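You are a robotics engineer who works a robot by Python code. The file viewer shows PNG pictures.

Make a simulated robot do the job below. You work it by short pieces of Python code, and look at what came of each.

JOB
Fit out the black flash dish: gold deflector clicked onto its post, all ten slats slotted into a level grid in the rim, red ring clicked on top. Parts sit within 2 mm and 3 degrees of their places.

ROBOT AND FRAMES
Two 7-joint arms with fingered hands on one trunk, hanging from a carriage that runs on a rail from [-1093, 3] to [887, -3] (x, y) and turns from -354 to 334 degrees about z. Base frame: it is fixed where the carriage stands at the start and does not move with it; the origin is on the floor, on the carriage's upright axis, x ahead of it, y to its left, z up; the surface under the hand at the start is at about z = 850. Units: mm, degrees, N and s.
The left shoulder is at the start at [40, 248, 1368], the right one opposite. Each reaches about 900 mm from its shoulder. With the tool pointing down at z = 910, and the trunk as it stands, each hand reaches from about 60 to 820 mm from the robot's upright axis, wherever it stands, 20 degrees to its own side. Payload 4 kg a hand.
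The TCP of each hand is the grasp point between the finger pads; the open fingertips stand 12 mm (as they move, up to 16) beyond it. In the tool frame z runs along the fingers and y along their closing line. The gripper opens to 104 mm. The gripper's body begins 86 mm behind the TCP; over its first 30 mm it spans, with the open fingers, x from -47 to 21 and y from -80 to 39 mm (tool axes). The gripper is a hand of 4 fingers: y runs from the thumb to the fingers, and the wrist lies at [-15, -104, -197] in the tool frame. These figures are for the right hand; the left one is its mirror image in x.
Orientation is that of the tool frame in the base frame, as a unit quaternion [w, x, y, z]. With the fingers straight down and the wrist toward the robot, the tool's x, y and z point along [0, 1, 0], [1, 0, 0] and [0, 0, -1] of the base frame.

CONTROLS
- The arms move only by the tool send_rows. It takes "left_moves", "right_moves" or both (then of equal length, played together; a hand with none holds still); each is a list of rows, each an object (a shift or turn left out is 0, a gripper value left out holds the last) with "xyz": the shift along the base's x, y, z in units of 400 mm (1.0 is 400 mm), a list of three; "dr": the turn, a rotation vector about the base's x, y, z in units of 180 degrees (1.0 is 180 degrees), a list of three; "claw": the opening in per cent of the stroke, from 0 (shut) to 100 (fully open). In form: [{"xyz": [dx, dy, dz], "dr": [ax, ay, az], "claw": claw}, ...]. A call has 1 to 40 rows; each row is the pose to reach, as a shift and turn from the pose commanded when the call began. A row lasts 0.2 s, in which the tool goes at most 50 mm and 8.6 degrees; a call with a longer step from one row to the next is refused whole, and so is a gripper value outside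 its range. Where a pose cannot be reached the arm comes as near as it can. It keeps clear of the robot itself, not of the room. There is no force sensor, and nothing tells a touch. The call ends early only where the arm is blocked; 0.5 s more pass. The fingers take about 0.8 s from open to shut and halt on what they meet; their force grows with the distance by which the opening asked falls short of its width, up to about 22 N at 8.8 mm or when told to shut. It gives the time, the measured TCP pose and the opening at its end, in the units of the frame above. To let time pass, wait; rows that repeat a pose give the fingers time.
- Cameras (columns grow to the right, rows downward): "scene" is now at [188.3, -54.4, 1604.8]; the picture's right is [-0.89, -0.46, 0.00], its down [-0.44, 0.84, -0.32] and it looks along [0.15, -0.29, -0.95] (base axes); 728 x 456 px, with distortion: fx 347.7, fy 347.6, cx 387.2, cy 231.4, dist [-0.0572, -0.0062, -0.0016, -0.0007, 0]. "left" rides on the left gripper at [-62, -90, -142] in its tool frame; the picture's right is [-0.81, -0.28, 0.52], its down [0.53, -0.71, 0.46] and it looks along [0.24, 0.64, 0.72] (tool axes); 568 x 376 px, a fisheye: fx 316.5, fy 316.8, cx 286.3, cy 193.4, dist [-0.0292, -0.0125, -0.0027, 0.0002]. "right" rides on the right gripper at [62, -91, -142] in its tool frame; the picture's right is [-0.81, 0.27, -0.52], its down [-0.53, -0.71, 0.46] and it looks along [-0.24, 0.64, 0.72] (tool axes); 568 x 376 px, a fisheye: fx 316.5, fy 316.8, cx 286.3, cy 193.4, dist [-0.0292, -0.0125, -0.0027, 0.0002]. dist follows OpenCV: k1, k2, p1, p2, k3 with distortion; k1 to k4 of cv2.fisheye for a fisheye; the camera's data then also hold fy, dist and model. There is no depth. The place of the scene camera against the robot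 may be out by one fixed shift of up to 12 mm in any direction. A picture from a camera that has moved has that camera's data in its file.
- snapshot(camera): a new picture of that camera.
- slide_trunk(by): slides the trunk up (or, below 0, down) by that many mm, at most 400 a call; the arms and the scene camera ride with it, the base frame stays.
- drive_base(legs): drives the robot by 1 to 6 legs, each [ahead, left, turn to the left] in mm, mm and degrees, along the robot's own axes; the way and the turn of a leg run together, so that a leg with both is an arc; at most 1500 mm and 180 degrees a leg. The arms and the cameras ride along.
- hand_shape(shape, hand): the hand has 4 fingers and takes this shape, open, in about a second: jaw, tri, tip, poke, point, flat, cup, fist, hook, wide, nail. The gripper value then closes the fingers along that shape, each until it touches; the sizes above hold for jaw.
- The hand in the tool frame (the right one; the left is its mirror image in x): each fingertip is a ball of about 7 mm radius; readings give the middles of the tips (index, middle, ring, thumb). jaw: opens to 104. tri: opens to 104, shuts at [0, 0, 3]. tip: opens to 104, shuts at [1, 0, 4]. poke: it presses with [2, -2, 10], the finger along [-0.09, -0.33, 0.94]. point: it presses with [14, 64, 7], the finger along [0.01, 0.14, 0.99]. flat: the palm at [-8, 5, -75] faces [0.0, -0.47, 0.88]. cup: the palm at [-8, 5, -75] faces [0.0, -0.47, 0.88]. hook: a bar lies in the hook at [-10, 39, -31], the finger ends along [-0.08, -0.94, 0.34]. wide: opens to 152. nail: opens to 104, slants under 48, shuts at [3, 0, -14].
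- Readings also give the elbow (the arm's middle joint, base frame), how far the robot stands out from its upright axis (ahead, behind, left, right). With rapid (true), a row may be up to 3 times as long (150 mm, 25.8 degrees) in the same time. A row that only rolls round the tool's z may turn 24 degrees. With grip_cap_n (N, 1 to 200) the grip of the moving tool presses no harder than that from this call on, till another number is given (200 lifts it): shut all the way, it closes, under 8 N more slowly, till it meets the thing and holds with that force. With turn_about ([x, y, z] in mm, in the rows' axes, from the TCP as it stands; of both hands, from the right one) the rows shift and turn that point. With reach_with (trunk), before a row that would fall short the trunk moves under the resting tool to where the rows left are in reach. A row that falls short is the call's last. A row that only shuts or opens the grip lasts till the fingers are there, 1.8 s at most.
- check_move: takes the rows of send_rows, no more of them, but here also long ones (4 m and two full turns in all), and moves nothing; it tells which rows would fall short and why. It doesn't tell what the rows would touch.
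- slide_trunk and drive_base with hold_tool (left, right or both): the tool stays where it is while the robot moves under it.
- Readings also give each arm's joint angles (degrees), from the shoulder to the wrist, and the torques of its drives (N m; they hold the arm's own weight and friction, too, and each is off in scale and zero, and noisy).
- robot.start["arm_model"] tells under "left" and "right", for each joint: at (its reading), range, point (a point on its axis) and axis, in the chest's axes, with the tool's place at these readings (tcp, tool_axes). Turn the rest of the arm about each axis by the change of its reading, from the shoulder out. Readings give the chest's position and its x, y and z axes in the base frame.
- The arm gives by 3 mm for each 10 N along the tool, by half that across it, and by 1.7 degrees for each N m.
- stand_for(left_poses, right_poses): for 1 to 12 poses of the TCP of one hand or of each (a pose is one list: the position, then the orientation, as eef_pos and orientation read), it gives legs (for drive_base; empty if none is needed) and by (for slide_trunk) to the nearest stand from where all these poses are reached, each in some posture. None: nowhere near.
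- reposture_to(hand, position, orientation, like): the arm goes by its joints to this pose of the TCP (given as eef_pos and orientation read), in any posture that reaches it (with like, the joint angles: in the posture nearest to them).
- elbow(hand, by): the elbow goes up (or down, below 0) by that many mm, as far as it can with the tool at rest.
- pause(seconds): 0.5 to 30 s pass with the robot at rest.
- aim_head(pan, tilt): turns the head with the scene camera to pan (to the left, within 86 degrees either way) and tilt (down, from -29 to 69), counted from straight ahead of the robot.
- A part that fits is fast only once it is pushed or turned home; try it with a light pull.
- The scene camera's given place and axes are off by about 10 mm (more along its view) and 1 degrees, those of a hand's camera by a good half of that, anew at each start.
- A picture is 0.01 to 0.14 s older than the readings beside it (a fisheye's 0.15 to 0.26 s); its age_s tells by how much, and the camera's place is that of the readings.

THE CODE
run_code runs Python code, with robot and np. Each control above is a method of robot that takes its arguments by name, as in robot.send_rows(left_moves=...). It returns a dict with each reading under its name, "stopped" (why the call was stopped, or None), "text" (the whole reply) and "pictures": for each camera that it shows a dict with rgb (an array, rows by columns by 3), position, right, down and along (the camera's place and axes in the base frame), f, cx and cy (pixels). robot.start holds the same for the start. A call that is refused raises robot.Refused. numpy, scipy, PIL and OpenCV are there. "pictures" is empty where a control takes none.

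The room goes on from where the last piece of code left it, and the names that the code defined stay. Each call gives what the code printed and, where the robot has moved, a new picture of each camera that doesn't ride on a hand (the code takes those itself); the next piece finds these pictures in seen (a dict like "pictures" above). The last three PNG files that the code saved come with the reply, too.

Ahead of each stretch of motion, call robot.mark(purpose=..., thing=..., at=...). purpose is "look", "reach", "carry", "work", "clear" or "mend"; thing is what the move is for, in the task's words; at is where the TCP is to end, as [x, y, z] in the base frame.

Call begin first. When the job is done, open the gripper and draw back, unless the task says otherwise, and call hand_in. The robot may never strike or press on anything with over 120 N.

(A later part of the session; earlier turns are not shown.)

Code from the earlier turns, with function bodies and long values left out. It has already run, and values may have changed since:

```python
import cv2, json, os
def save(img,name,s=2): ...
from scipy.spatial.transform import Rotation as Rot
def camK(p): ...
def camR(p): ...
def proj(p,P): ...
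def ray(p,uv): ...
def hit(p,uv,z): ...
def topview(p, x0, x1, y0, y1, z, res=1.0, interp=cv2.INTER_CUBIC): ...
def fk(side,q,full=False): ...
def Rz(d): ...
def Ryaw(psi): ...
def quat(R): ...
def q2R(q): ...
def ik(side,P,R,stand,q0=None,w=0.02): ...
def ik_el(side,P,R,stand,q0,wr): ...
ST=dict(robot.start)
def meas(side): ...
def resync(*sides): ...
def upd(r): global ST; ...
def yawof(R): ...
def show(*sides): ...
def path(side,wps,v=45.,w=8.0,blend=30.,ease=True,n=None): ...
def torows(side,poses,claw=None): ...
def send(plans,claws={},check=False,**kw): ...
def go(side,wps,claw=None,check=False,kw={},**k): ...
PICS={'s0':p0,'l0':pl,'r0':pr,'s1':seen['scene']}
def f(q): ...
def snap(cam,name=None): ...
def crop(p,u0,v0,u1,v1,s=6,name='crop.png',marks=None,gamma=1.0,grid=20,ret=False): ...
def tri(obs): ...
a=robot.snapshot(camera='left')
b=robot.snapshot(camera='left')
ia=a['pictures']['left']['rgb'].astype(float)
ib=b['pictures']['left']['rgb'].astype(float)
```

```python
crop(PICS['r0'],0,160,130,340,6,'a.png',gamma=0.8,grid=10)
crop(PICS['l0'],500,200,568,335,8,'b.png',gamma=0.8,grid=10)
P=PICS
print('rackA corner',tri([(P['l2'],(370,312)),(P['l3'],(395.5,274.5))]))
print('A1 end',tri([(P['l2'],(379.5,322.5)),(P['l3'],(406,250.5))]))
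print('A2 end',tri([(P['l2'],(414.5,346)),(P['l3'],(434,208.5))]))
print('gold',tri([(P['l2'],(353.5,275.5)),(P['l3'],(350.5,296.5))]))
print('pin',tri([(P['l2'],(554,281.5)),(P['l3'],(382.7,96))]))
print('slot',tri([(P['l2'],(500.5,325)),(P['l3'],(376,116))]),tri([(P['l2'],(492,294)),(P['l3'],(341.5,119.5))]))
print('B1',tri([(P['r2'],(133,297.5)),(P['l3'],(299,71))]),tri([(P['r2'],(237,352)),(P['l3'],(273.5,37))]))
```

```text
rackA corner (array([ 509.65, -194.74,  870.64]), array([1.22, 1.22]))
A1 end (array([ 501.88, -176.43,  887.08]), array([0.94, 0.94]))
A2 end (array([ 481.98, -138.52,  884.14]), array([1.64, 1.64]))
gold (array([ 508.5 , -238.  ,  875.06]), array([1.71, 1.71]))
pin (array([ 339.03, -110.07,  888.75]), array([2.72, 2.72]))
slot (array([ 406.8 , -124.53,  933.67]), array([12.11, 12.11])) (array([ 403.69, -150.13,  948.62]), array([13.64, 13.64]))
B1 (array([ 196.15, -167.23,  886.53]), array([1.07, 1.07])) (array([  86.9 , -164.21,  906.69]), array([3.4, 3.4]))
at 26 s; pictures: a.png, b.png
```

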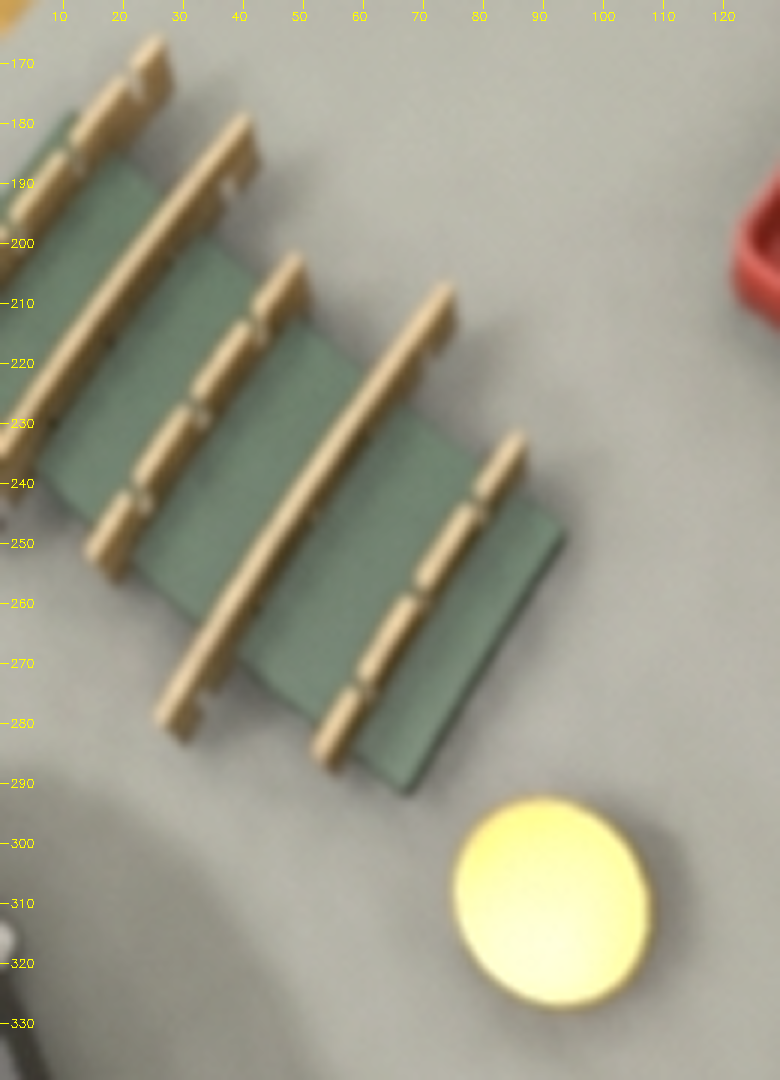

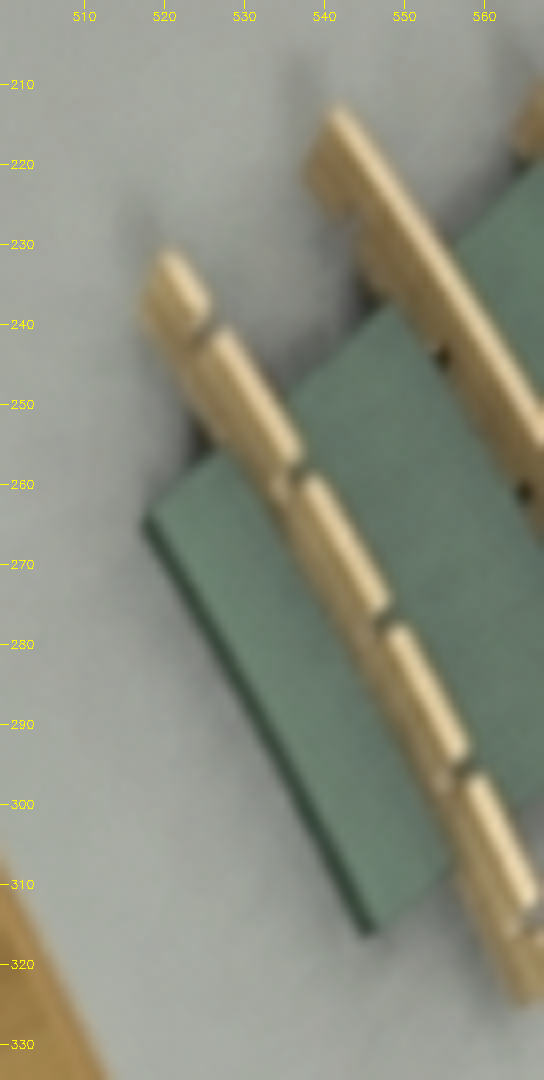

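```python
from scipy.ndimage import map_coordinates, gaussian_filter1d
TH={}; PRI={}
def par(n,v,sig=None,mu=None):
    TH[n]=np.array(v,float); PRI[n]=(np.array(v if mu is None else mu,float),np.full(len(v),1e3) if sig is None else np.array(sig,float)*np.ones(len(v)))
for c in ('left','right'): par('m_'+c,np.zeros(6),[4,4,4,.6,.6,.6])
par('m_scene',np.zeros(6),[10,10,12,1,1,1])
def addpic(k):
    par('d_'+k,np.zeros(6),[1,1,1,.12,.12,.12] if PICS[k]['cam']!='scene' else [3,3,3,.3,.3,.3]); PICS[k]['Rc']=camR(PICS[k])
for k in PICS: addpic(k)
def rv(v): return cv2.Rodrigues(np.radians(np.asarray(v,float)))[0]
def cam(k,th=None):
    th=th or TH; p=PICS[k]; m=th['m_'+p['cam']]; d=th['d_'+k]; Rc=p['Rc']
    pos=p['position']+Rc.T@m[:3]+d[:3]; Rn=(rv(d[3:])@Rc.T@rv(m[3:])).T
    q=dict(p); q.update(position=pos,right=Rn[0],down=Rn[1],along=Rn[2],Rc=Rn); return q
def camR(p):
    if 'Rc' in p: return p['Rc']
    M=np.array([p['right'],p['down'],p['along']],float); u,s,vt=np.linalg.svd(M); return u@vt
par('dish',[334,-118,925,0],[1e3,1e3,1e3,10]); par('dg',[80,68,27,73])  # Rout,Rin,pitch,Rslot
par('ring',[205,-378,868,84,65]); par('gold',[507,-238,872,23]); par('pin',[885,5,878,10])
par('sz',[884,4.0],[1e3,1]); 
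Ls=dict(A1=96,A2=136,A3=96,A4=136,A5=136,B1=146,B2=136,B3=96,B4=146,B5=96)
for i in range(5):
    par('A%d'%(i+1),[549,-176+38*i,0,Ls['A%d'%(i+1)]],[10,10,1,10]); par('B%d'%(i+1),[122,-172+38*i,0,Ls['B%d'%(i+1)]],[10,10,1,10])
par('rackA',[549,-100,868,0,80,186],[20,20,20,1,10,10]); par('rackB',[122,-98,868,0,80,186],[20,20,20,1,10,10])
def slatpt(th,n,s,t=0,h=0):
    x,y,a,L=th[n]; s=np.asarray(s,float)+0*np.asarray(t); return np.stack([s,t+0*s,h+0*s],-1)@Rz(a).T+[x,y,th['sz'][0]]
def rackpt(th,n,a,b):
    x,y,z,w,W,Ln=th[n]; a=np.asarray(a,float)+0*np.asarray(b); return np.stack([a*W/2,b*Ln/2+0*a,0*a],-1)@Rz(w).T+[x,y,z]
def dishpt(th,u,v,h=0):
    x,y,z,a=th['dish']; u=np.asarray(u,float)+0*np.asarray(v)+0*np.asarray(h); return np.stack([u,v+0*u,h+0*u],-1)@Rz(a).T+[x,y,z]
def circ(c,r,t): return np.stack([c[0]+r*np.cos(t),c[1]+r*np.sin(t),c[2]+0*t],-1)
OBS=[]  # (pic, fn(th)->Nx3, uv Nx2, normals or None, sigma, tag)
def pt(k,fn,uv,s=0.7,tag='pt'): OBS.append((k,fn,np.array(uv,float).reshape(-1,2),None,s,tag))
def send_(n,sg): return lambda th: slatpt(th,n,sg*(th[n][3]/2-0.7))
for k,lst in dict(l3=[('A1',-1,406,250.5),('A1',1,455.5,353),('A2',-1,434,208.5),('A2',1,507,347.5),('A3',-1,481.5,203),('A3',1,537,298),('A4',-1,500.7,163.5),('A5',-1,528.5,142.5),('B1',-1,273.5,37),('B2',-1,291,27),('B3',-1,312,19),('B4',-1,324.5,5)],
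  r0=[('A1',1,85.5,232.5),('A1',-1,53,284.3),('A2',1,73.8,207.3),('A2',-1,26.3,279.3),('A3',1,48.7,202.3),('A3',-1,15,251.3),('A4',1,40.3,179),('A5',1,25.5,166)],
  l0=[('A5',1,520.5,231.5),('A4',1,541.7,213.2)],l2=[('A1',-1,379.5,322.5),('A2',-1,414.5,346)],r2=[('B1',1,133,297.5),('B1',-1,237,352),('B2',1,121.5,333.5)]).items():
    for n,sg,u,v in lst: pt(k,send_(n,sg),(u,v))
def rk(n,a,b): return lambda th: rackpt(th,n,a,b)
for k,n,a,b,u,v in [('l3','rackA',-1,-1,395.5,274.5),('l3','rackA',1,-1,432,355),('l3','rackA',-1,1,555,163.5),('l2','rackA',-1,-1,370,312),('r0','rackA',1,-1,93,248),('r0','rackA',-1,-1,67,291),('l0','rackA',1,1,518.5,263.5),('l0','rackA',-1,1,546.5,315.5),('r2','rackB',1,-1,166.5,301),('r2','rackB',-1,-1,232,335),('l3','rackB',-1,-1,275,57),('l3','rackB',1,-1,288.5,76),('l3','rackB',1,1,382.5,15.5)]:
    pt(k,rk(n,a,b),(u,v),1.0)
for k,uv in (('l2',(353.5,275.5)),('l3',(350.3,296.5)),('r0',(91.7,309.8)),('r1',(396.5,364))): pt(k,lambda th:th['gold'][:3],uv,1.0)
for k,uv in (('l2',(554.3,281.5)),('l3',(382.7,96))): pt(k,lambda th:np.r_[th['dish'][:2],th['pin'][0]],uv,1.0)
def resid(o,th,c):
    k,fn,uv,nr,s,tag=o; e=proj(c,fn(th))-uv
    return (e.ravel() if nr is None else (e*nr).sum(1))/s
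class Rec(dict):
    def __getitem__(s,k): s.used.add(k); return dict.__getitem__(s,k)
def solve(obs,free=None,its=12,verbose=True):
    deps=[]
    for o in obs:
        r=Rec(TH); r.used=set(); o[1](r); deps.append(r.used|{'d_'+o[0],'m_'+PICS[o[0]]['cam']})
    names=sorted(set().union(*deps)); names=[n for n in names if free is None or n in free]
    idx={};N=0
    for n in names: idx[n]=N; N+=len(TH[n])
    for it in range(its):
        H=np.zeros((N,N)); g=np.zeros(N); C={k:cam(k) for k in set(o[0] for o in obs)}; CP={}
        for o,dp in zip(obs,deps):
            r=resid(o,TH,C[o[0]]); w=1/(1+(r/2)**2) if it>0 or len(r)>2 else np.ones_like(r); cols=[];J=[]
            X=None
            for n in dp:
                if n not in idx: continue
                for j in range(len(TH[n])):
                    th=dict(TH); th[n]=TH[n].copy(); th[n][j]+=1e-3
                    if n[:2] in('d_','m_'):
                        if (o[0],n,j) not in CP: CP[o[0],n,j]=cam(o[0],th)
                        if X is None: X=o[1](TH)
                        J.append((resid((o[0],lambda t:X)+o[2:],th,CP[o[0],n,j])-r)/1e-3)
                    else: J.append((resid(o,th,C[o[0]])-r)/1e-3)
                    cols.append(idx[n]+j)
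            if not cols: continue
            J=np.array(J); H[np.ix_(cols,cols)]+=(J*w)@J.T; g[cols]+=(J*w)@r
        for n in names:
            i=np.arange(idx[n],idx[n]+len(TH[n])); mu,sg=PRI[n]; H[i,i]+=1/sg**2; g[i]+=(TH[n]-mu)/sg**2
        dx=-np.linalg.solve(H,g)
        for n in names: TH[n]=TH[n]+dx[idx[n]:idx[n]+len(TH[n])]
        if np.abs(dx).max()<3e-3: break
    sd=np.sqrt(np.diag(np.linalg.inv(H)))
    if verbose:
        for n in names:
            if verbose is True or n in verbose: print(n,TH[n],'+-',sd[idx[n]:idx[n]+len(TH[n])])
    return {n:sd[idx[n]:idx[n]+len(TH[n])] for n in names}
solve(OBS,its=25)
print([ (o[0],np.round(resid(o,TH,cam(o[0]))*o[4],1).tolist()) for o in OBS if np.abs(resid(o,TH,cam(o[0]))).max()>1.5])
```

```text
A1 [ 551.27 -175.92   -0.47   96.22] +- [0.99 0.99 0.41 0.88]
A2 [ 551.   -138.04   -0.77  135.57] +- [0.94 0.97 0.34 1.03]
A3 [ 552.02 -100.     -0.63   95.48] +- [0.95 1.02 0.46 0.94]
A4 [552.65 -61.56  -0.03 135.34] +- [0.97 1.05 0.53 1.38]
A5 [552.71 -23.27   0.04 134.42] +- [0.98 1.08 0.56 1.41]
B1 [ 132.95 -171.29   -0.33  120.82] +- [2.15 1.6  0.5  1.46]
B2 [ 121.58 -133.83    0.27  132.63] +- [2.88 1.57 0.69 4.94]
B3 [123.58 -96.25   0.    95.21] +- [5.88 2.25 1.   9.15]
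B4 [124.84 -58.19   0.   144.58] +- [6.09 2.62 0.99 9.18]
d_l0 [-0.52 -0.27  0.05 -0.03  0.05 -0.03] +- [0.94 0.97 0.98 0.12 0.12 0.12]
d_l2 [ 0.69 -0.44  0.19 -0.04 -0.06 -0.06] +- [0.92 0.87 0.98 0.11 0.12 0.12]
d_l3 [-0.17  0.44 -0.21  0.03 -0.03  0.1 ] +- [0.95 0.93 0.95 0.12 0.12 0.11]
d_r0 [ 0.05 -0.3   0.18 -0.03 -0.01 -0.02] +- [0.95 0.96 0.98 0.12 0.11 0.12]
d_r1 [-0.04  0.43 -0.31  0.05  0.03  0.03] +- [0.98 0.97 0.99 0.12 0.12 0.12]
d_r2 [-0.29  0.12  0.14  0.01  0.03  0.  ] +- [0.98 0.94 0.99 0.12 0.12 0.12]
dish [ 334.49 -108.69  925.      0.  ] +- [   2.59    1.33 1000.     10.  ]
gold [ 510.67 -238.5   868.23   23.  ] +- [   1.22    1.18    3.57 1000.  ]
m_left [-0.29 -1.36  0.41 -1.01  0.31 -0.02] +- [2.39 2.16 2.41 0.29 0.33 0.26]
m_right [ 3.83 -0.03  2.61  0.45  0.   -0.15] +- [2.97 2.8  2.76 0.35 0.33 0.27]
pin [877.36   5.   878.    10.  ] +- [   4.87 1000.   1000.   1000.  ]
rackA [551.8  -99.66 862.37  -0.38  78.57 189.72] +- [0.94 0.9  3.58 0.31 0.97 1.36]
rackB [118.43 -96.53 859.15   0.2   81.29 188.85] +- [2.71 1.68 4.06 0.64 1.65 2.39]
sz [880.55   4.  ] +- [3.35 1.  ]
[('l3', [3.4, 4.2])]
at 26 s; pictures: none, as the robot has not moved
```

```python
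OBS=[o for o in OBS if not (o[0]=='r2' and abs(o[2][0,0]-237)<.1)]
TH['B1'][:]=[122,-171,0,146]
def on_circ(k,cfn,rfn,uvs,s=1.0):
    # rough points on a circle: residual via nearest parameter
    for uv in uvs:
        c=cfn(TH); X=hit(cam(k),uv,c[2])[0]; t=np.arctan2(X[1]-c[1],X[0]-c[0])
        a,b=proj(cam(k),circ(c,rfn(TH),np.array([t-.01,t+.01]))); n=np.array([b[1]-a[1],a[0]-b[0]]); n/=np.linalg.norm(n)
        yield (k,(lambda th,t=t:circ(cfn(th),rfn(th),np.array([t]))),np.array([uv],float),n[None],s,'rough')
dc=lambda th:th['dish'][:3]; dr_=lambda th:th['dg'][0]
rough={'l3':[(300,92),(345,125),(380,121),(410,105),(430,87),(441,62),(437,38),(420,26),(390,21),(360,24.7),(320,50)],
 'l2':[(560,178),(530,184),(510,197),(495,223),(487,250),(485,290),(492,325),(550,369)],'r2':[(0,168),(20,179),(40,207),(50,245)],'r1':[(290,273.5),(361,350),(357,325),(224,345)]}
for it in range(3):
    ro=[o for k in rough for o in on_circ(k,dc,dr_,rough[k])]
    solve(OBS+ro,verbose=['dish','dg','m_left','m_right','pin','gold','sz'] if it==2 else False)
def overlay(k):
    c=cam(k); t=np.linspace(0,2*np.pi,200); M=[]
    add=lambda X,col:M.append((proj(c,X),col,'l'))
    add(circ(TH['dish'],TH['dg'][0],t),(255,255,0)); add(circ(TH['dish'],TH['dg'][1],t),(255,255,0))
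    for j in range(-2,3):
        v=j*TH['dg'][2]; u=np.linspace(np.sqrt(TH['dg'][1]**2-v*v),np.sqrt(TH['dg'][3]**2-v*v),3)
        for sg in(1,-1): add(dishpt(TH,sg*u,v),(0,255,255)); add(dishpt(TH,v,sg*u),(255,0,255))
    add(circ(TH['ring'],TH['ring'][3],t),(0,255,255)); add(circ(TH['ring'],TH['ring'][4],t),(0,255,255)); add(circ(TH['gold'],TH['gold'][3],t),(0,0,255))
    add(circ(np.r_[TH['dish'][:2],TH['pin'][0]],TH['pin'][1],t),(255,0,0)); add(circ(np.r_[TH['dish'][:2],TH['pin'][2]],TH['pin'][3],t),(0,0,255))
    for n in Ls:
        s=np.linspace(-1,1,20)*TH[n][3]/2; h=TH['sz'][1]/2; add(np.r_[slatpt(TH,n,s,h),slatpt(TH,n,s[::-1],-h),slatpt(TH,n,s[:1],h)],(255,0,0))
    return M
crop(PICS['l3'],290,10,460,170,7,'a.png',gamma=0.6,marks=overlay('l3'))
crop(PICS['l2'],410,20,568,376,4,'b.png',gamma=0.6,marks=overlay('l2'))
crop(PICS['r2'],0,100,270,376,4,'c.png',gamma=0.7,marks=overlay('r2'))
```

```text
dg [79.25 68.   27.   73.  ] +- [   0.42 1000.   1000.   1000.  ]
dish [ 337.81 -108.93  932.48    0.  ] +- [ 0.8   0.82  2.98 10.  ]
gold [ 510.94 -238.14  868.79   23.  ] +- [   1.13    1.11    3.46 1000.  ]
m_left [ 0.2   0.64 -0.94 -0.63  0.12 -0.12] +- [2.01 1.92 2.35 0.23 0.25 0.22]
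m_right [ 3.28 -1.23  3.06  0.35  0.05 -0.06] +- [2.32 2.32 2.45 0.32 0.28 0.23]
pin [882.58   5.   878.    10.  ] +- [   3.34 1000.   1000.   1000.  ]
sz [882.28   4.  ] +- [3.15 1.  ]
at 26 s; pictures: a.png, b.png, c.png
```

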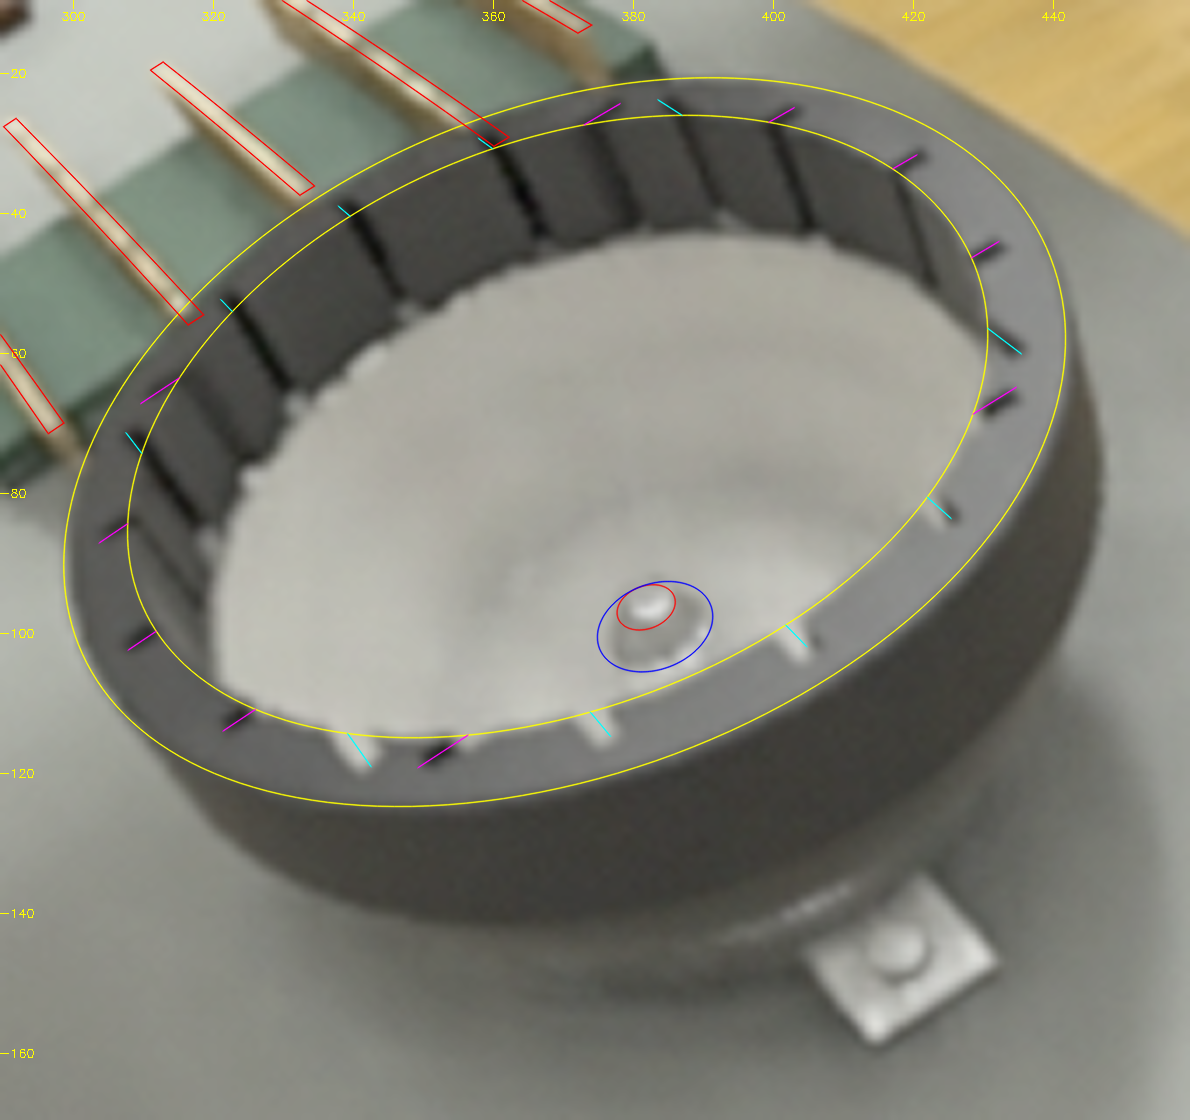

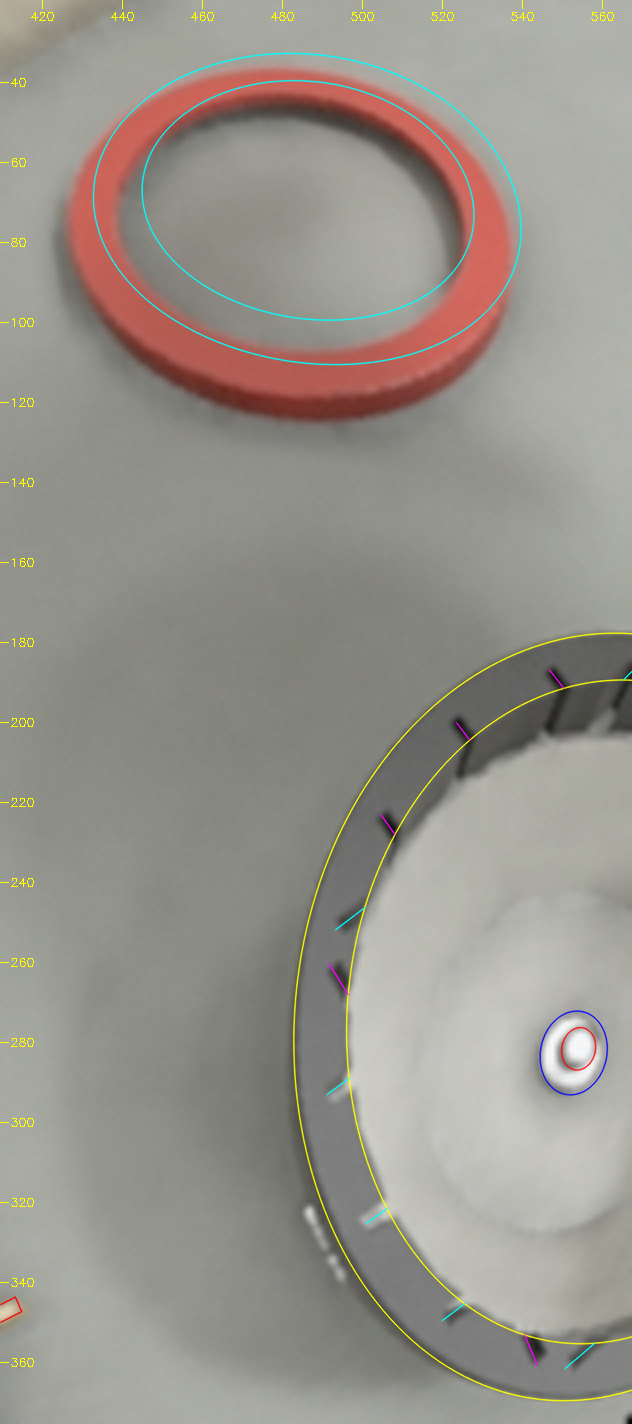

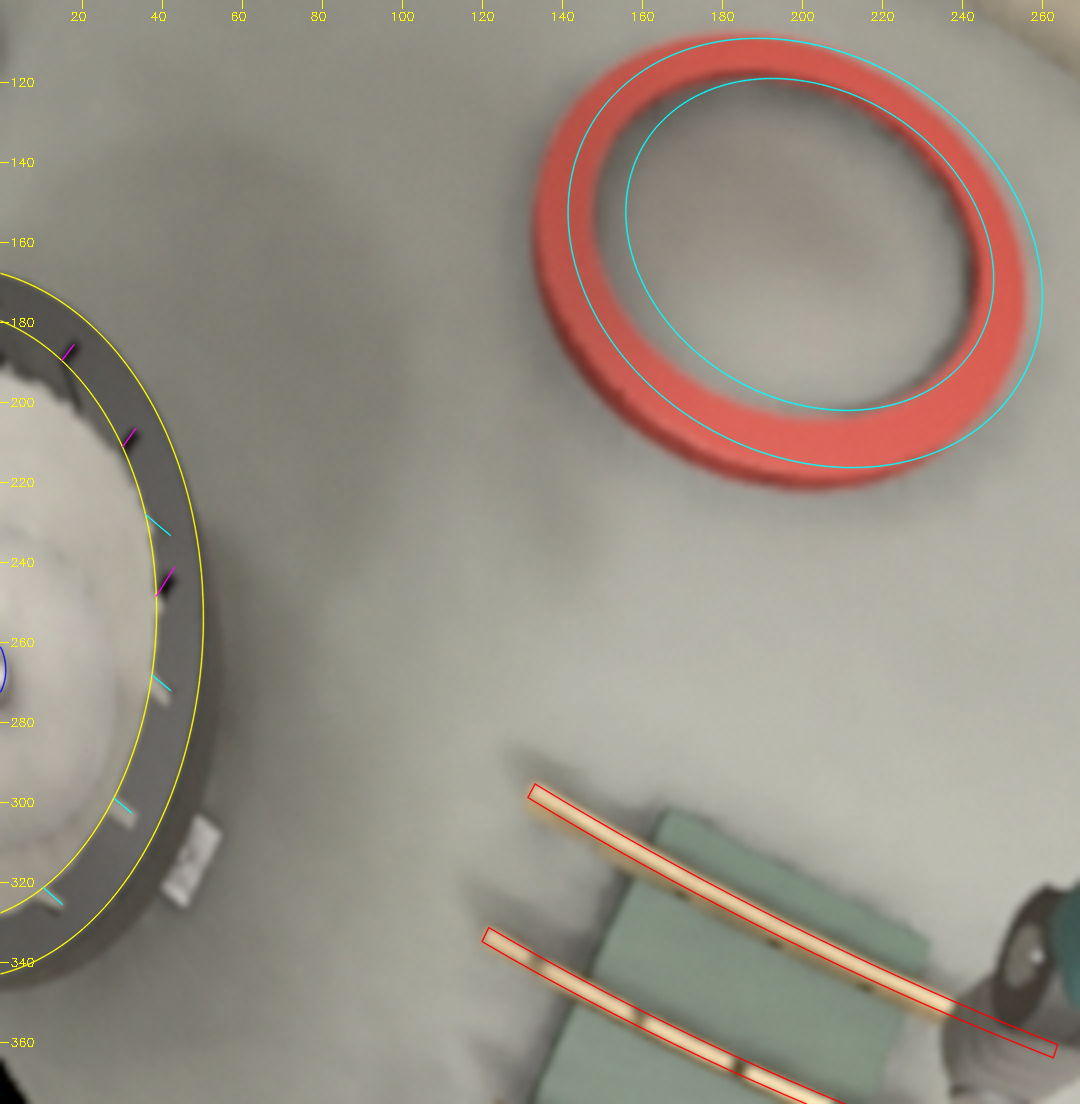

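```python
# nominal mount = mean of (camera reading relative to tcp reading)
MOUNT={}
def nominal():
    for c,t0 in (('left',[-62,-90,-142]),('right',[62,-91,-142])):
        ks=[k for k in PICS if PICS[k]['cam']==c]
        Rm=Rot.from_matrix([PICS[k]['tcp'][1].T@PICS[k]['Rc'].T for k in ks]).mean().as_matrix()
        MOUNT[c]=(np.array(t0,float),Rm)
nominal()
def mount(c,th=None):
    m=(th or TH)['m_'+c]; t,Rm=MOUNT[c]; return t+Rm@m[:3],Rm@rv(m[3:])   # camera place, camera axes (columns) in the tool frame
def tool_in_base(k,th=None):
    c=cam(k,th); t,Rm=mount(c['cam'],th); A=c['Rc'].T@Rm.T; return c['position']-A@t,A
def ballcirc(c,X,r):
    d=X-c['position']; D=np.linalg.norm(d); d/=D; a=np.cross(d,[0.1,0.3,1]); a/=np.linalg.norm(a); b=np.cross(d,a); t=np.linspace(0,2*np.pi,60)[:,None]
    return X+r*(np.cos(t)*a+np.sin(t)*b)
def tipmarks(k):
    T,A=tool_in_base(k); c=cam(k)
    return [(proj(c,ballcirc(c,T+A@np.array(x),7)),(255,0,0),'l') for x in PICS[k]['tips']]
crop(PICS['l3'],200,130,350,376,5,'a.png',gamma=0.7,marks=tipmarks('l3'))
crop(PICS['l2'],200,130,350,376,5,'b.png',gamma=0.7,marks=tipmarks('l2'))
crop(PICS['r2'],220,130,370,376,5,'c.png',gamma=0.7,marks=tipmarks('r2'))
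```

```text
at 26 s; pictures: a.png, b.png, c.png
```

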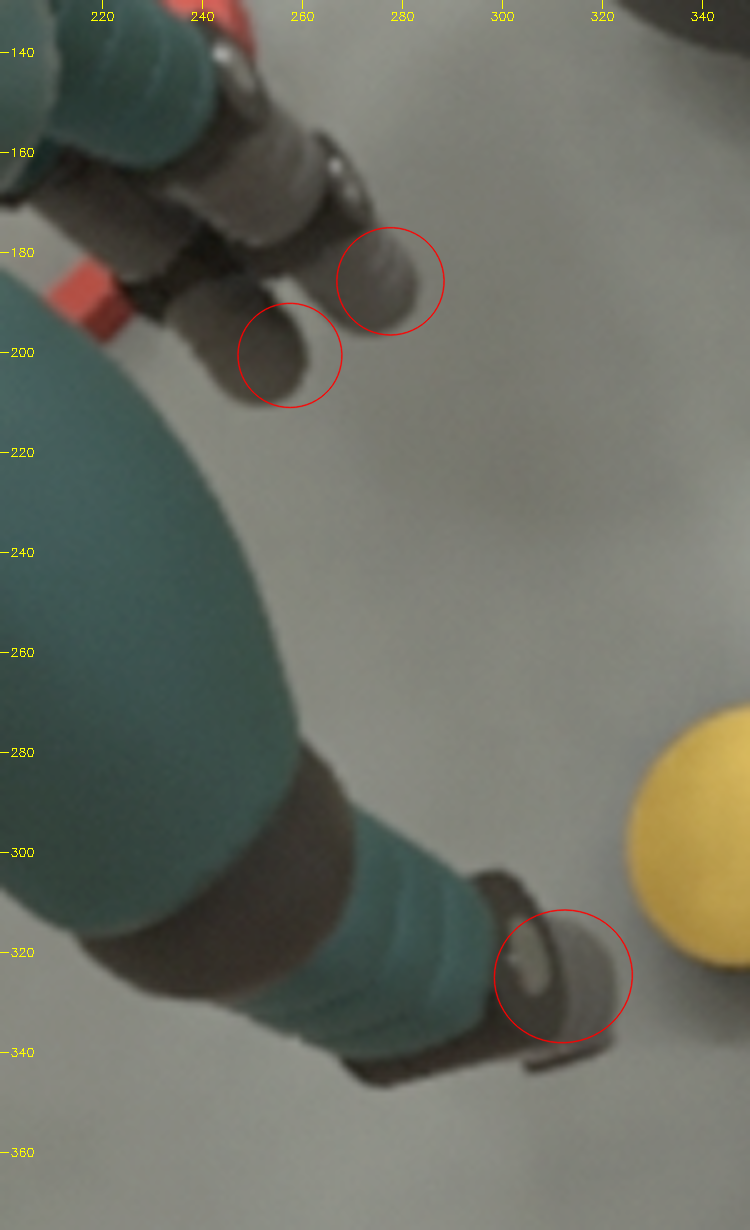

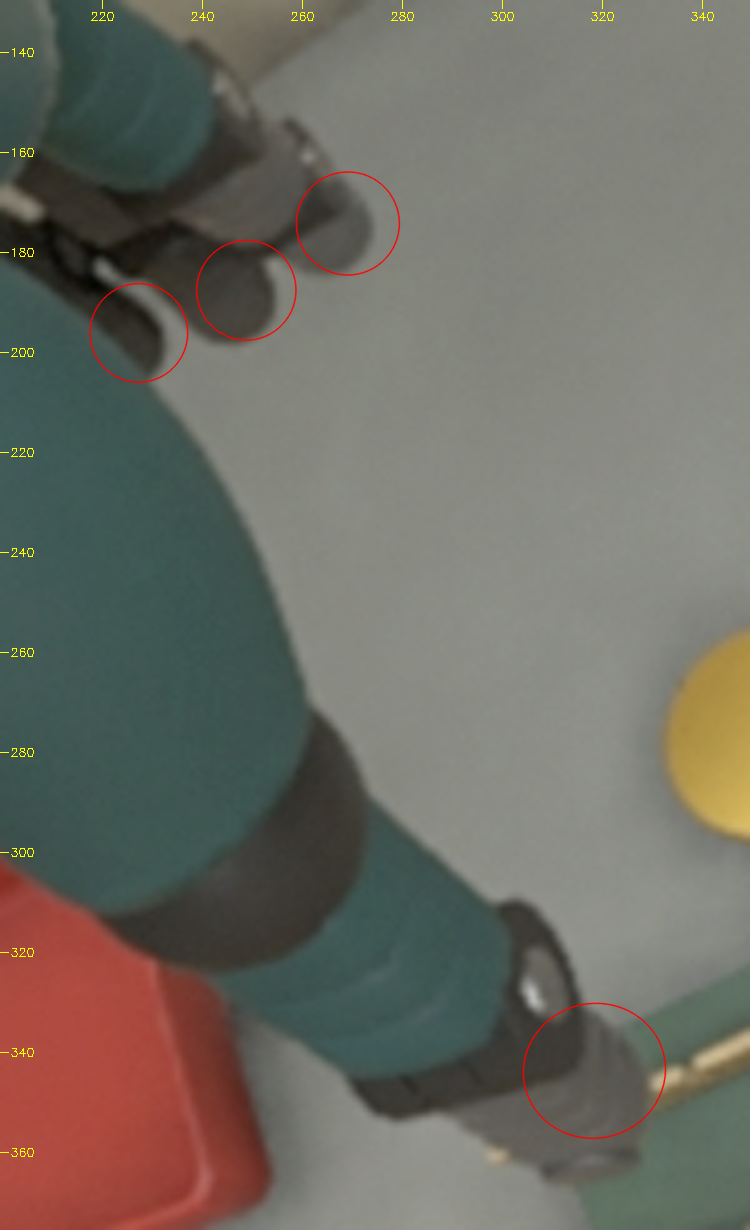

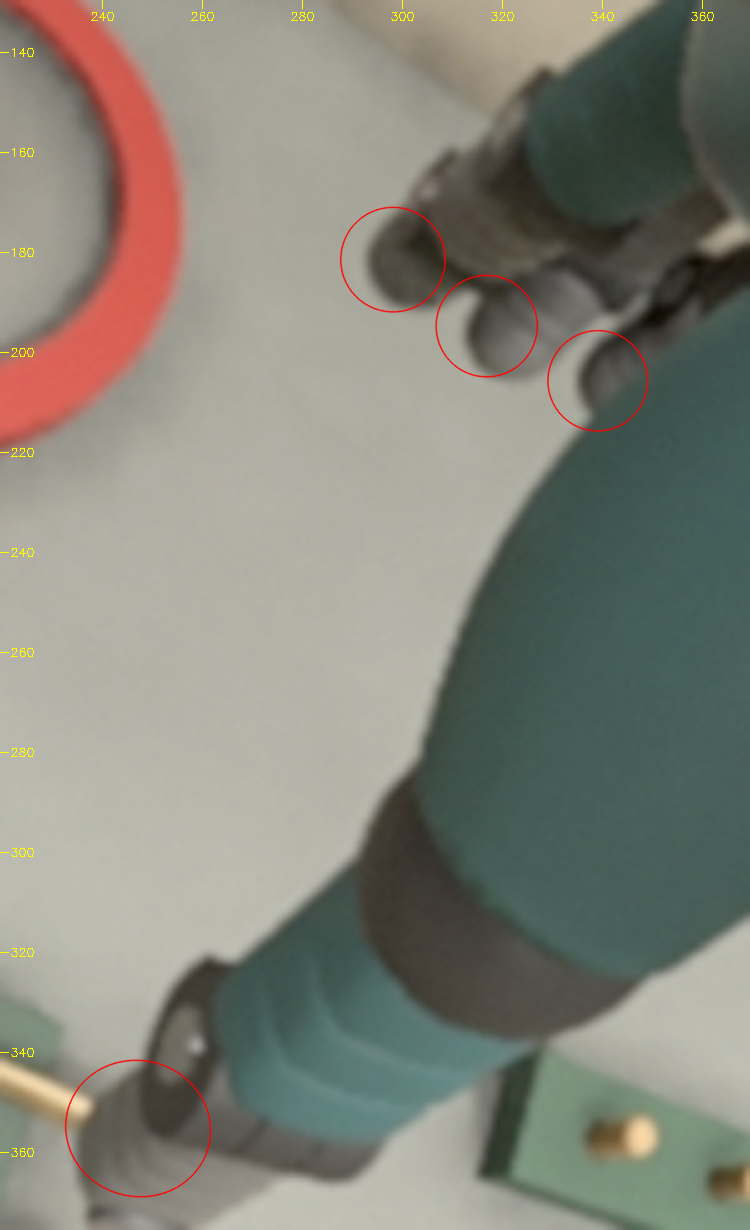

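```python
def chan(k,kind):
    p=PICS[k]; key='ch_'+kind
    if key not in p:
        a=p['rgb'].astype(np.float32)
        p[key]={'y':a@np.array([.3,.59,.11],np.float32),'red':a[...,0]-a[...,1],'yel':(a[...,0]+a[...,1])/2-a[...,2],'r':a[...,0]}[kind]
    return p[key]
def handmask(k):
    # rough mask of the own hand, from colour and a fixed polygon
    p=PICS[k]
    if 'mask' in p: return p['mask']
    m=np.zeros(p['rgb'].shape[:2],np.uint8)
    if p['cam']!='scene':
        poly=np.array([(0,150),(40,138),(160,98),(200,100),(255,135),(255,200),(262,270),(0,376)],float)
        T,A=tool_in_base(k); c=cam(k); tp=proj(c,np.array(p['tips'])@A.T+T)
        if p['cam']=='right': poly[:,0]=568-poly[:,0]+4; poly[:,1]+=4
        f=(lambda u,v:(u,v)) if p['cam']=='left' else (lambda u,v:(572-u,v+6))
        cv2.fillPoly(m,[poly.astype(np.int32)],1)
        cv2.fillPoly(m,[np.array([f(0,376),f(90,376),f(160,290),f(230,335),f(275,300),f(255,200),f(0,200)],np.int32)],1)
        for q in tp[:2]: cv2.line(m,tuple(int(x) for x in f(225,150)),tuple(int(x) for x in q),1,34)
        cv2.line(m,tuple(int(x) for x in f(205,175)),tuple(int(x) for x in tp[2]),1,26)
        cv2.line(m,tuple(int(x) for x in f(225,290)),tuple(int(x) for x in tp[3]+[0,4]),1,56)
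    p['mask']=m; return m
def edges(k,fn,t,kind='y',pol=0,rng=2.5,minq=6,s=0.5,tag='e',dt=1e-2,along=1.0,keep=None,usemask=True):
    """fn(th,t)->Nx3. pol=+1: brighter to the right-hand normal side."""
    c=cam(k); t=np.asarray(t,float); uv=proj(c,fn(TH,t)); tg=proj(c,fn(TH,t+dt))-uv; tg/=np.linalg.norm(tg,axis=1)[:,None]+1e-12; n=np.c_[-tg[:,1],tg[:,0]]
    img=chan(k,kind); H,W=img.shape; o=np.arange(-rng-1.5,rng+1.51,0.1)
    prof=0
    for a in (-along,0,along):
        q=uv[:,None]+n[:,None]*o[None,:,None]+a*tg[:,None]; prof=prof+map_coordinates(img,[q[...,1],q[...,0]],order=3,mode='nearest')/3
    g=gaussian_filter1d(prof,4,axis=1,order=1)*10; g=np.abs(g) if pol==0 else g*pol
    gi=g[:,15:-15]; j=gi.argmax(1); q=gi[np.arange(len(j)),j]; off=o[15:-15][j]
    ok=(q>minq)&(j>0)&(j<gi.shape[1]-1)&(uv[:,0]>3)&(uv[:,0]<W-4)&(uv[:,1]>3)&(uv[:,1]<H-4)
    if usemask: ok&=handmask(k)[np.clip(uv[:,1].round().astype(int),0,H-1),np.clip(uv[:,0].round().astype(int),0,W-1)]==0
    if keep is not None: ok&=keep
    if ok.sum()==0: return []
    tt=t[ok]; return [(k,(lambda th:fn(th,tt)),(uv+n*off[:,None])[ok],n[ok],s,tag)]
def facing(k,cen,r,t):
    # >0 where the outer wall of an upright cylinder at angle t faces the camera (px-like measure: sine of angle)
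    X=circ(cen,r,t); d=cam(k)['position']-X; d/=np.linalg.norm(d,axis=1)[:,None]; return d[:,0]*np.cos(t)+d[:,1]*np.sin(t)
def outward_pol(k,cen,r):
    c=cam(k); t=np.linspace(0,2*np.pi,12,endpoint=False); uv=proj(c,circ(cen,r,t)); tg=proj(c,circ(cen,r,t+.01))-uv; n=np.c_[-tg[:,1],tg[:,0]]
    return np.sign((n*(uv-proj(c,cen[:3]))).sum(1).mean())
def gold_obs(k,name='gold',rng=2.5):
    t=np.linspace(0,2*np.pi,48,endpoint=False); f=facing(k,TH[name],TH[name][3],t); po=outward_pol(k,TH[name],TH[name][3])
    o=edges(k,lambda th,t:circ(th[name],th[name][3],t),t,'yel',-po,rng,keep=f<0.0,tag='gold',s=0.6)
    o+=edges(k,lambda th,t:circ(th[name]-[0,0,th['gt'][0],0],th[name][3],t),t,'yel',-po,rng,keep=f>0.1,tag='goldb',s=1.0)
    return o
def ring_obs(k,rng=2.5,name='ring'):
    t=np.linspace(0,2*np.pi,60,endpoint=False); G=TH[name]; po=outward_pol(k,G,G[3])
    o=edges(k,lambda th,t:circ(th[name],th[name][3],t),t,'red',-po,rng,keep=facing(k,G,G[3],t)<0,tag='ringo',s=0.7)
    o+=edges(k,lambda th,t:circ(th[name],th[name][4],t),t,'red',po,rng,keep=facing(k,G,G[4],t)>0,tag='ringi',s=0.7)
    o+=edges(k,lambda th,t:circ(th[name][:3]-[0,0,th['rt'][0]],th[name][3],t),t,'red',-po,rng,keep=facing(k,G,G[3],t)>0.1,tag='ringb',s=1.0)
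    return o
def rim_obs(k,rng=2.0):
    t=np.radians(np.arange(0,360,3.)); D=TH['dish']; po=outward_pol(k,D,79); f=facing(k,D,79,t)
    fo=lambda th,t:circ(th['dish'],th['dg'][0],t); fi=lambda th,t:circ(th['dish'],th['dg'][1],t)
    o=edges(k,fo,t,'y',po,rng,keep=f<-0.02,tag='rimo',minq=8)
    o+=edges(k,fo,t,'y',-po,rng,keep=f>0.15,tag='rimn',minq=4,s=0.7)
    u=68*np.cos(t-np.radians(D[3])); v=68*np.sin(t-np.radians(D[3])); pt_=TH['dg'][2]
    far=(np.abs((u+pt_/2)%pt_-pt_/2)>4.5)&(np.abs((v+pt_/2)%pt_-pt_/2)>4.5)
    o+=edges(k,fi,t,'y',-po,rng,keep=(facing(k,D,68,t)>0.05)&far,tag='rimi',minq=8,s=0.7)
    return o
par('gt',[6],[5]); par('rt',[14],[8]); TH['ring'][:]=[215,-372,866,85,66]
for k,uv in (('l2',(482.5,75)),('r2',(196,161))): print(k,hit(cam(k),uv,864))
for rng in (6,3,2):
    E=[]
    for k in ('l2','l3','r0','r1'): E+=gold_obs(k,rng=min(rng,3))
    for k in ('l2','r2'): E+=ring_obs(k,rng)
    for k in ('l2','l3','r1','r2'): E+=rim_obs(k)
    solve([o for o in OBS]+E,verbose=['dish','dg','m_left','m_right','pin','gold','gt','ring','rt','sz','rackA'] if rng==2 else False)
def report(E):
    for o in E:
        r=resid(o,TH,cam(o[0]))*o[4]; print(o[0],o[5],len(r),'mean %.2f sd %.2f'%(r.mean(),r.std()),end=' | ')
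    print()
report(E)
def emarks(E,k): return [(o[2],(0,255,0)) for o in E if o[0]==k]
crop(PICS['l3'],290,10,460,170,7,'a.png',gamma=0.6,marks=overlay('l3')+emarks(E,'l3'))
crop(PICS['r1'],370,335,420,376,16,'b.png',gamma=0.8,marks=overlay('r1')+emarks(E,'r1'),grid=10)
crop(PICS['l2'],410,20,568,376,4,'c.png',gamma=0.6,marks=overlay('l2')+emarks(E,'l2'))
```

```text
l2 [[ 220.5  -372.88  864.  ]]
r2 [[ 210.98 -369.18  864.  ]]
dg [79.47 67.72 27.   73.  ] +- [   0.24    0.24 1000.   1000.  ]
dish [ 337.51 -108.42  933.05    0.  ] +- [ 0.58  0.61  2.9  10.  ]
gold [ 510.35 -238.35  870.64   23.58] +- [0.83 0.81 3.02 0.16]
gt [3.68] +- [0.77]
m_left [-1.23  0.7  -0.77 -0.44  0.44  0.  ] +- [1.66 1.53 2.15 0.14 0.13 0.15]
m_right [ 3.47 -0.78  3.81  0.54 -0.1  -0.21] +- [1.72 1.64 2.17 0.18 0.17 0.17]
pin [883.15   5.   878.    10.  ] +- [   3.24 1000.   1000.   1000.  ]
rackA [551.76 -99.53 864.45  -0.41  78.68 189.95] +- [0.87 0.83 3.25 0.29 0.92 1.24]
ring [ 213.23 -374.84  866.12   86.02   68.03] +- [1.2  1.66 3.19 0.51 0.44]
rt [13.16] +- [0.87]
sz [882.61   4.  ] +- [3.05 1.  ]
l2 gold 26 mean 0.06 sd 0.14 | l2 goldb 18 mean 0.09 sd 0.11 | l3 gold 20 mean 0.04 sd 0.08 | l3 goldb 17 mean 0.47 sd 0.34 | r0 gold 30 mean -0.28 sd 0.35 | r1 gold 18 mean -0.09 sd 0.15 | r1 goldb 14 mean -0.39 sd 0.45 | l2 ringo 35 mean 0.00 sd 0.14 | l2 ringi 27 mean 0.06 sd 0.11 | l2 ringb 20 mean 0.13 sd 0.45 | r2 ringo 36 mean -0.06 sd 0.10 | r2 ringi 25 mean -0.06 sd 0.15 | r2 ringb 19 mean 0.22 sd 0.66 | l2 rimo 31 mean -0.08 sd 0.14 | l2 rimi 12 mean 0.43 sd 0.27 | l3 rimo 48 mean -0.10 sd 0.48 | l3 rimn 41 mean 0.05 sd 0.29 | l3 rimi 17 mean -0.14 sd 0.23 | r1 rimo 23 mean -0.03 sd 0.13 | r1 rimn 13 mean 0.07 sd 0.45 | r1 rimi 7 mean 0.18 sd 0.36 | r2 rimo 16 mean -0.08 sd 0.19 | r2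 rimn 22 mean 0.28 sd 0.22 | r2 rimi 13 mean -0.39 sd 0.34 |
at 26 s; pictures: a.png, b.png, c.png
```

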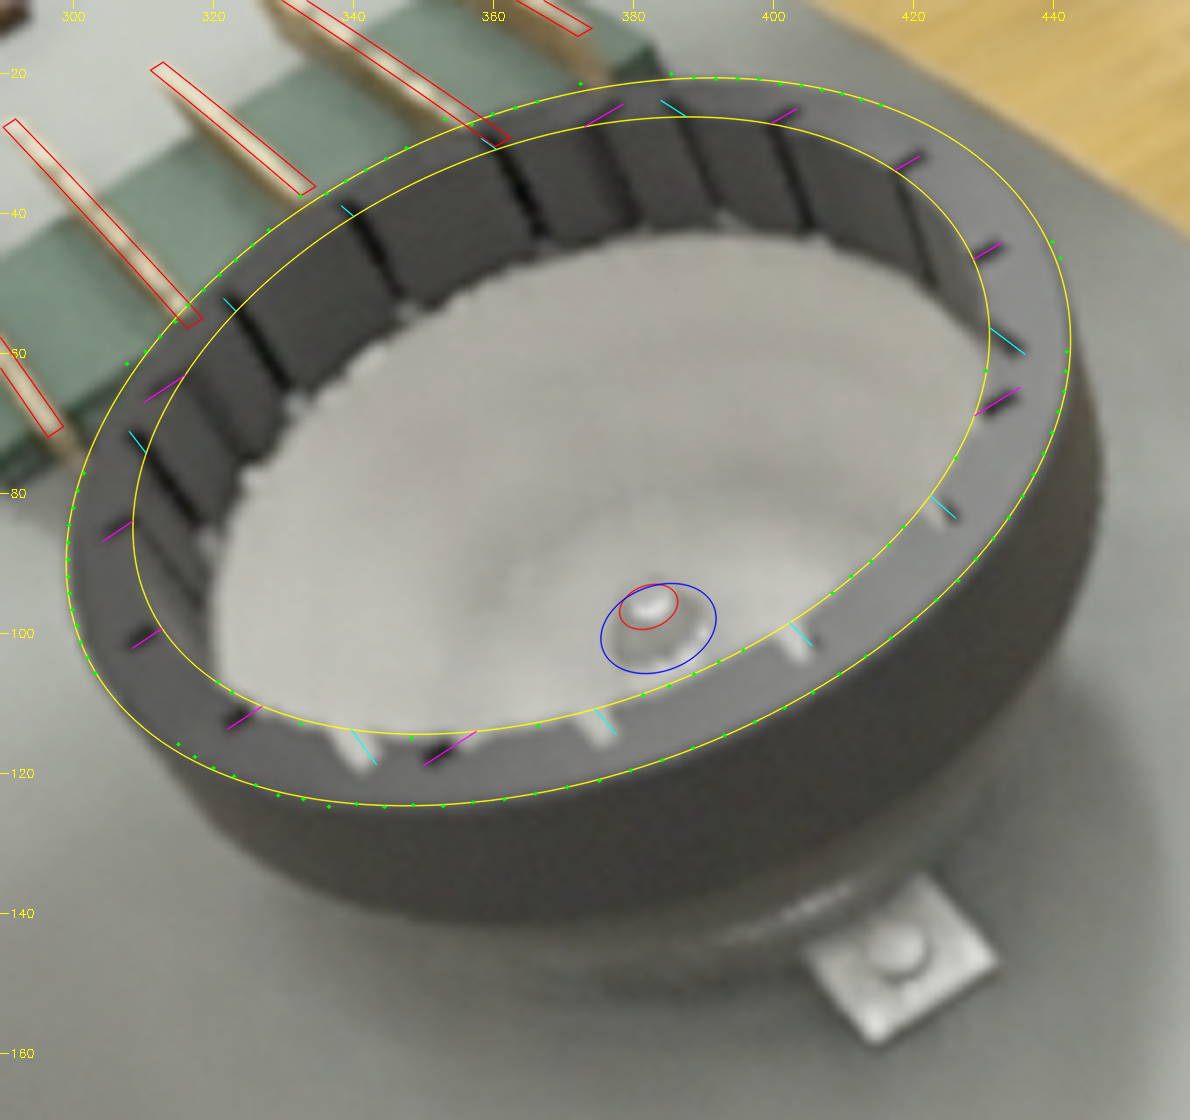

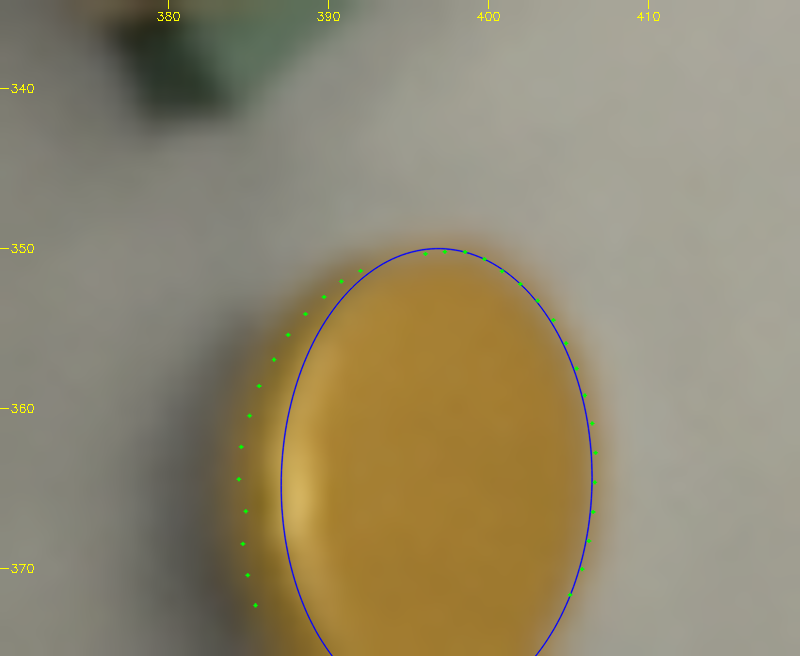

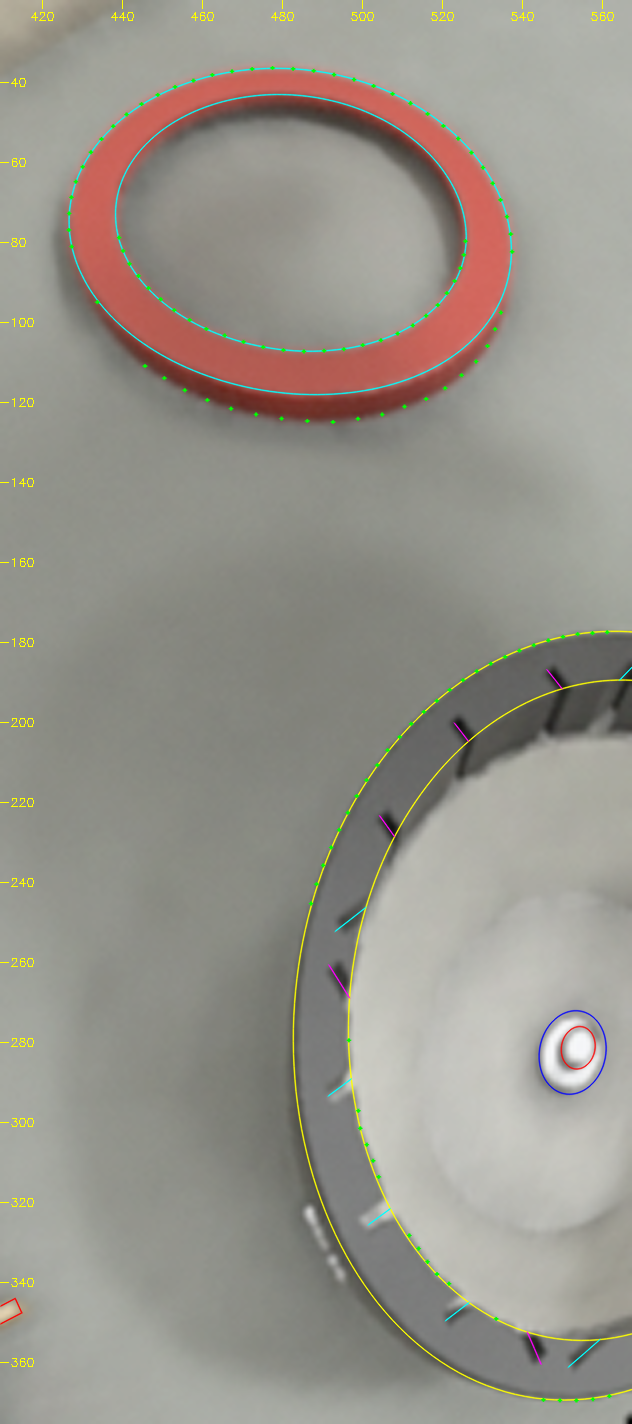

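```python
print(tool_in_base('l3')[0],PICS['l3']['cmd'][0],PICS['l3']['tcp'][0])
go('left',[((509.8,-237.3,898),Ryaw(-180))],claw=60); show('left'); print(ST['left_fingertips'])
snap('left','l4'); addpic('l4')
crop(PICS['l4'],200,0,568,376,3,'a.png',gamma=0.7,marks=overlay('l4')+tipmarks('l4'))
```

```text
[ 506.41 -232.59  989.13] [ 506. -232.  990.] [ 507.  -233.8  990. ]
left meas [ 510.2 -237.2  897.4] cmd [ 509.8 -237.3  898. ] yaw -179.76 zaxis(deg) [ 0.08 -0.08] w 57.2 q [24.3, 54.4, -89.9, 95.6, 84.4, -18.7, -68.1] el [826.9, -137.6, 1355.2]
t 27.3 base [334.4, 0.5, -90.7] chest z 1549.4 out [300.0, 287.0, 564.0, 414.0]
[[-8.6, 35.3, 3.7], [9.6, 36.0, 4.3], [25.4, -7.5, -57.0], [0.1, -35.2, 3.1]]
at 27 s; pictures: scene, a.png
```

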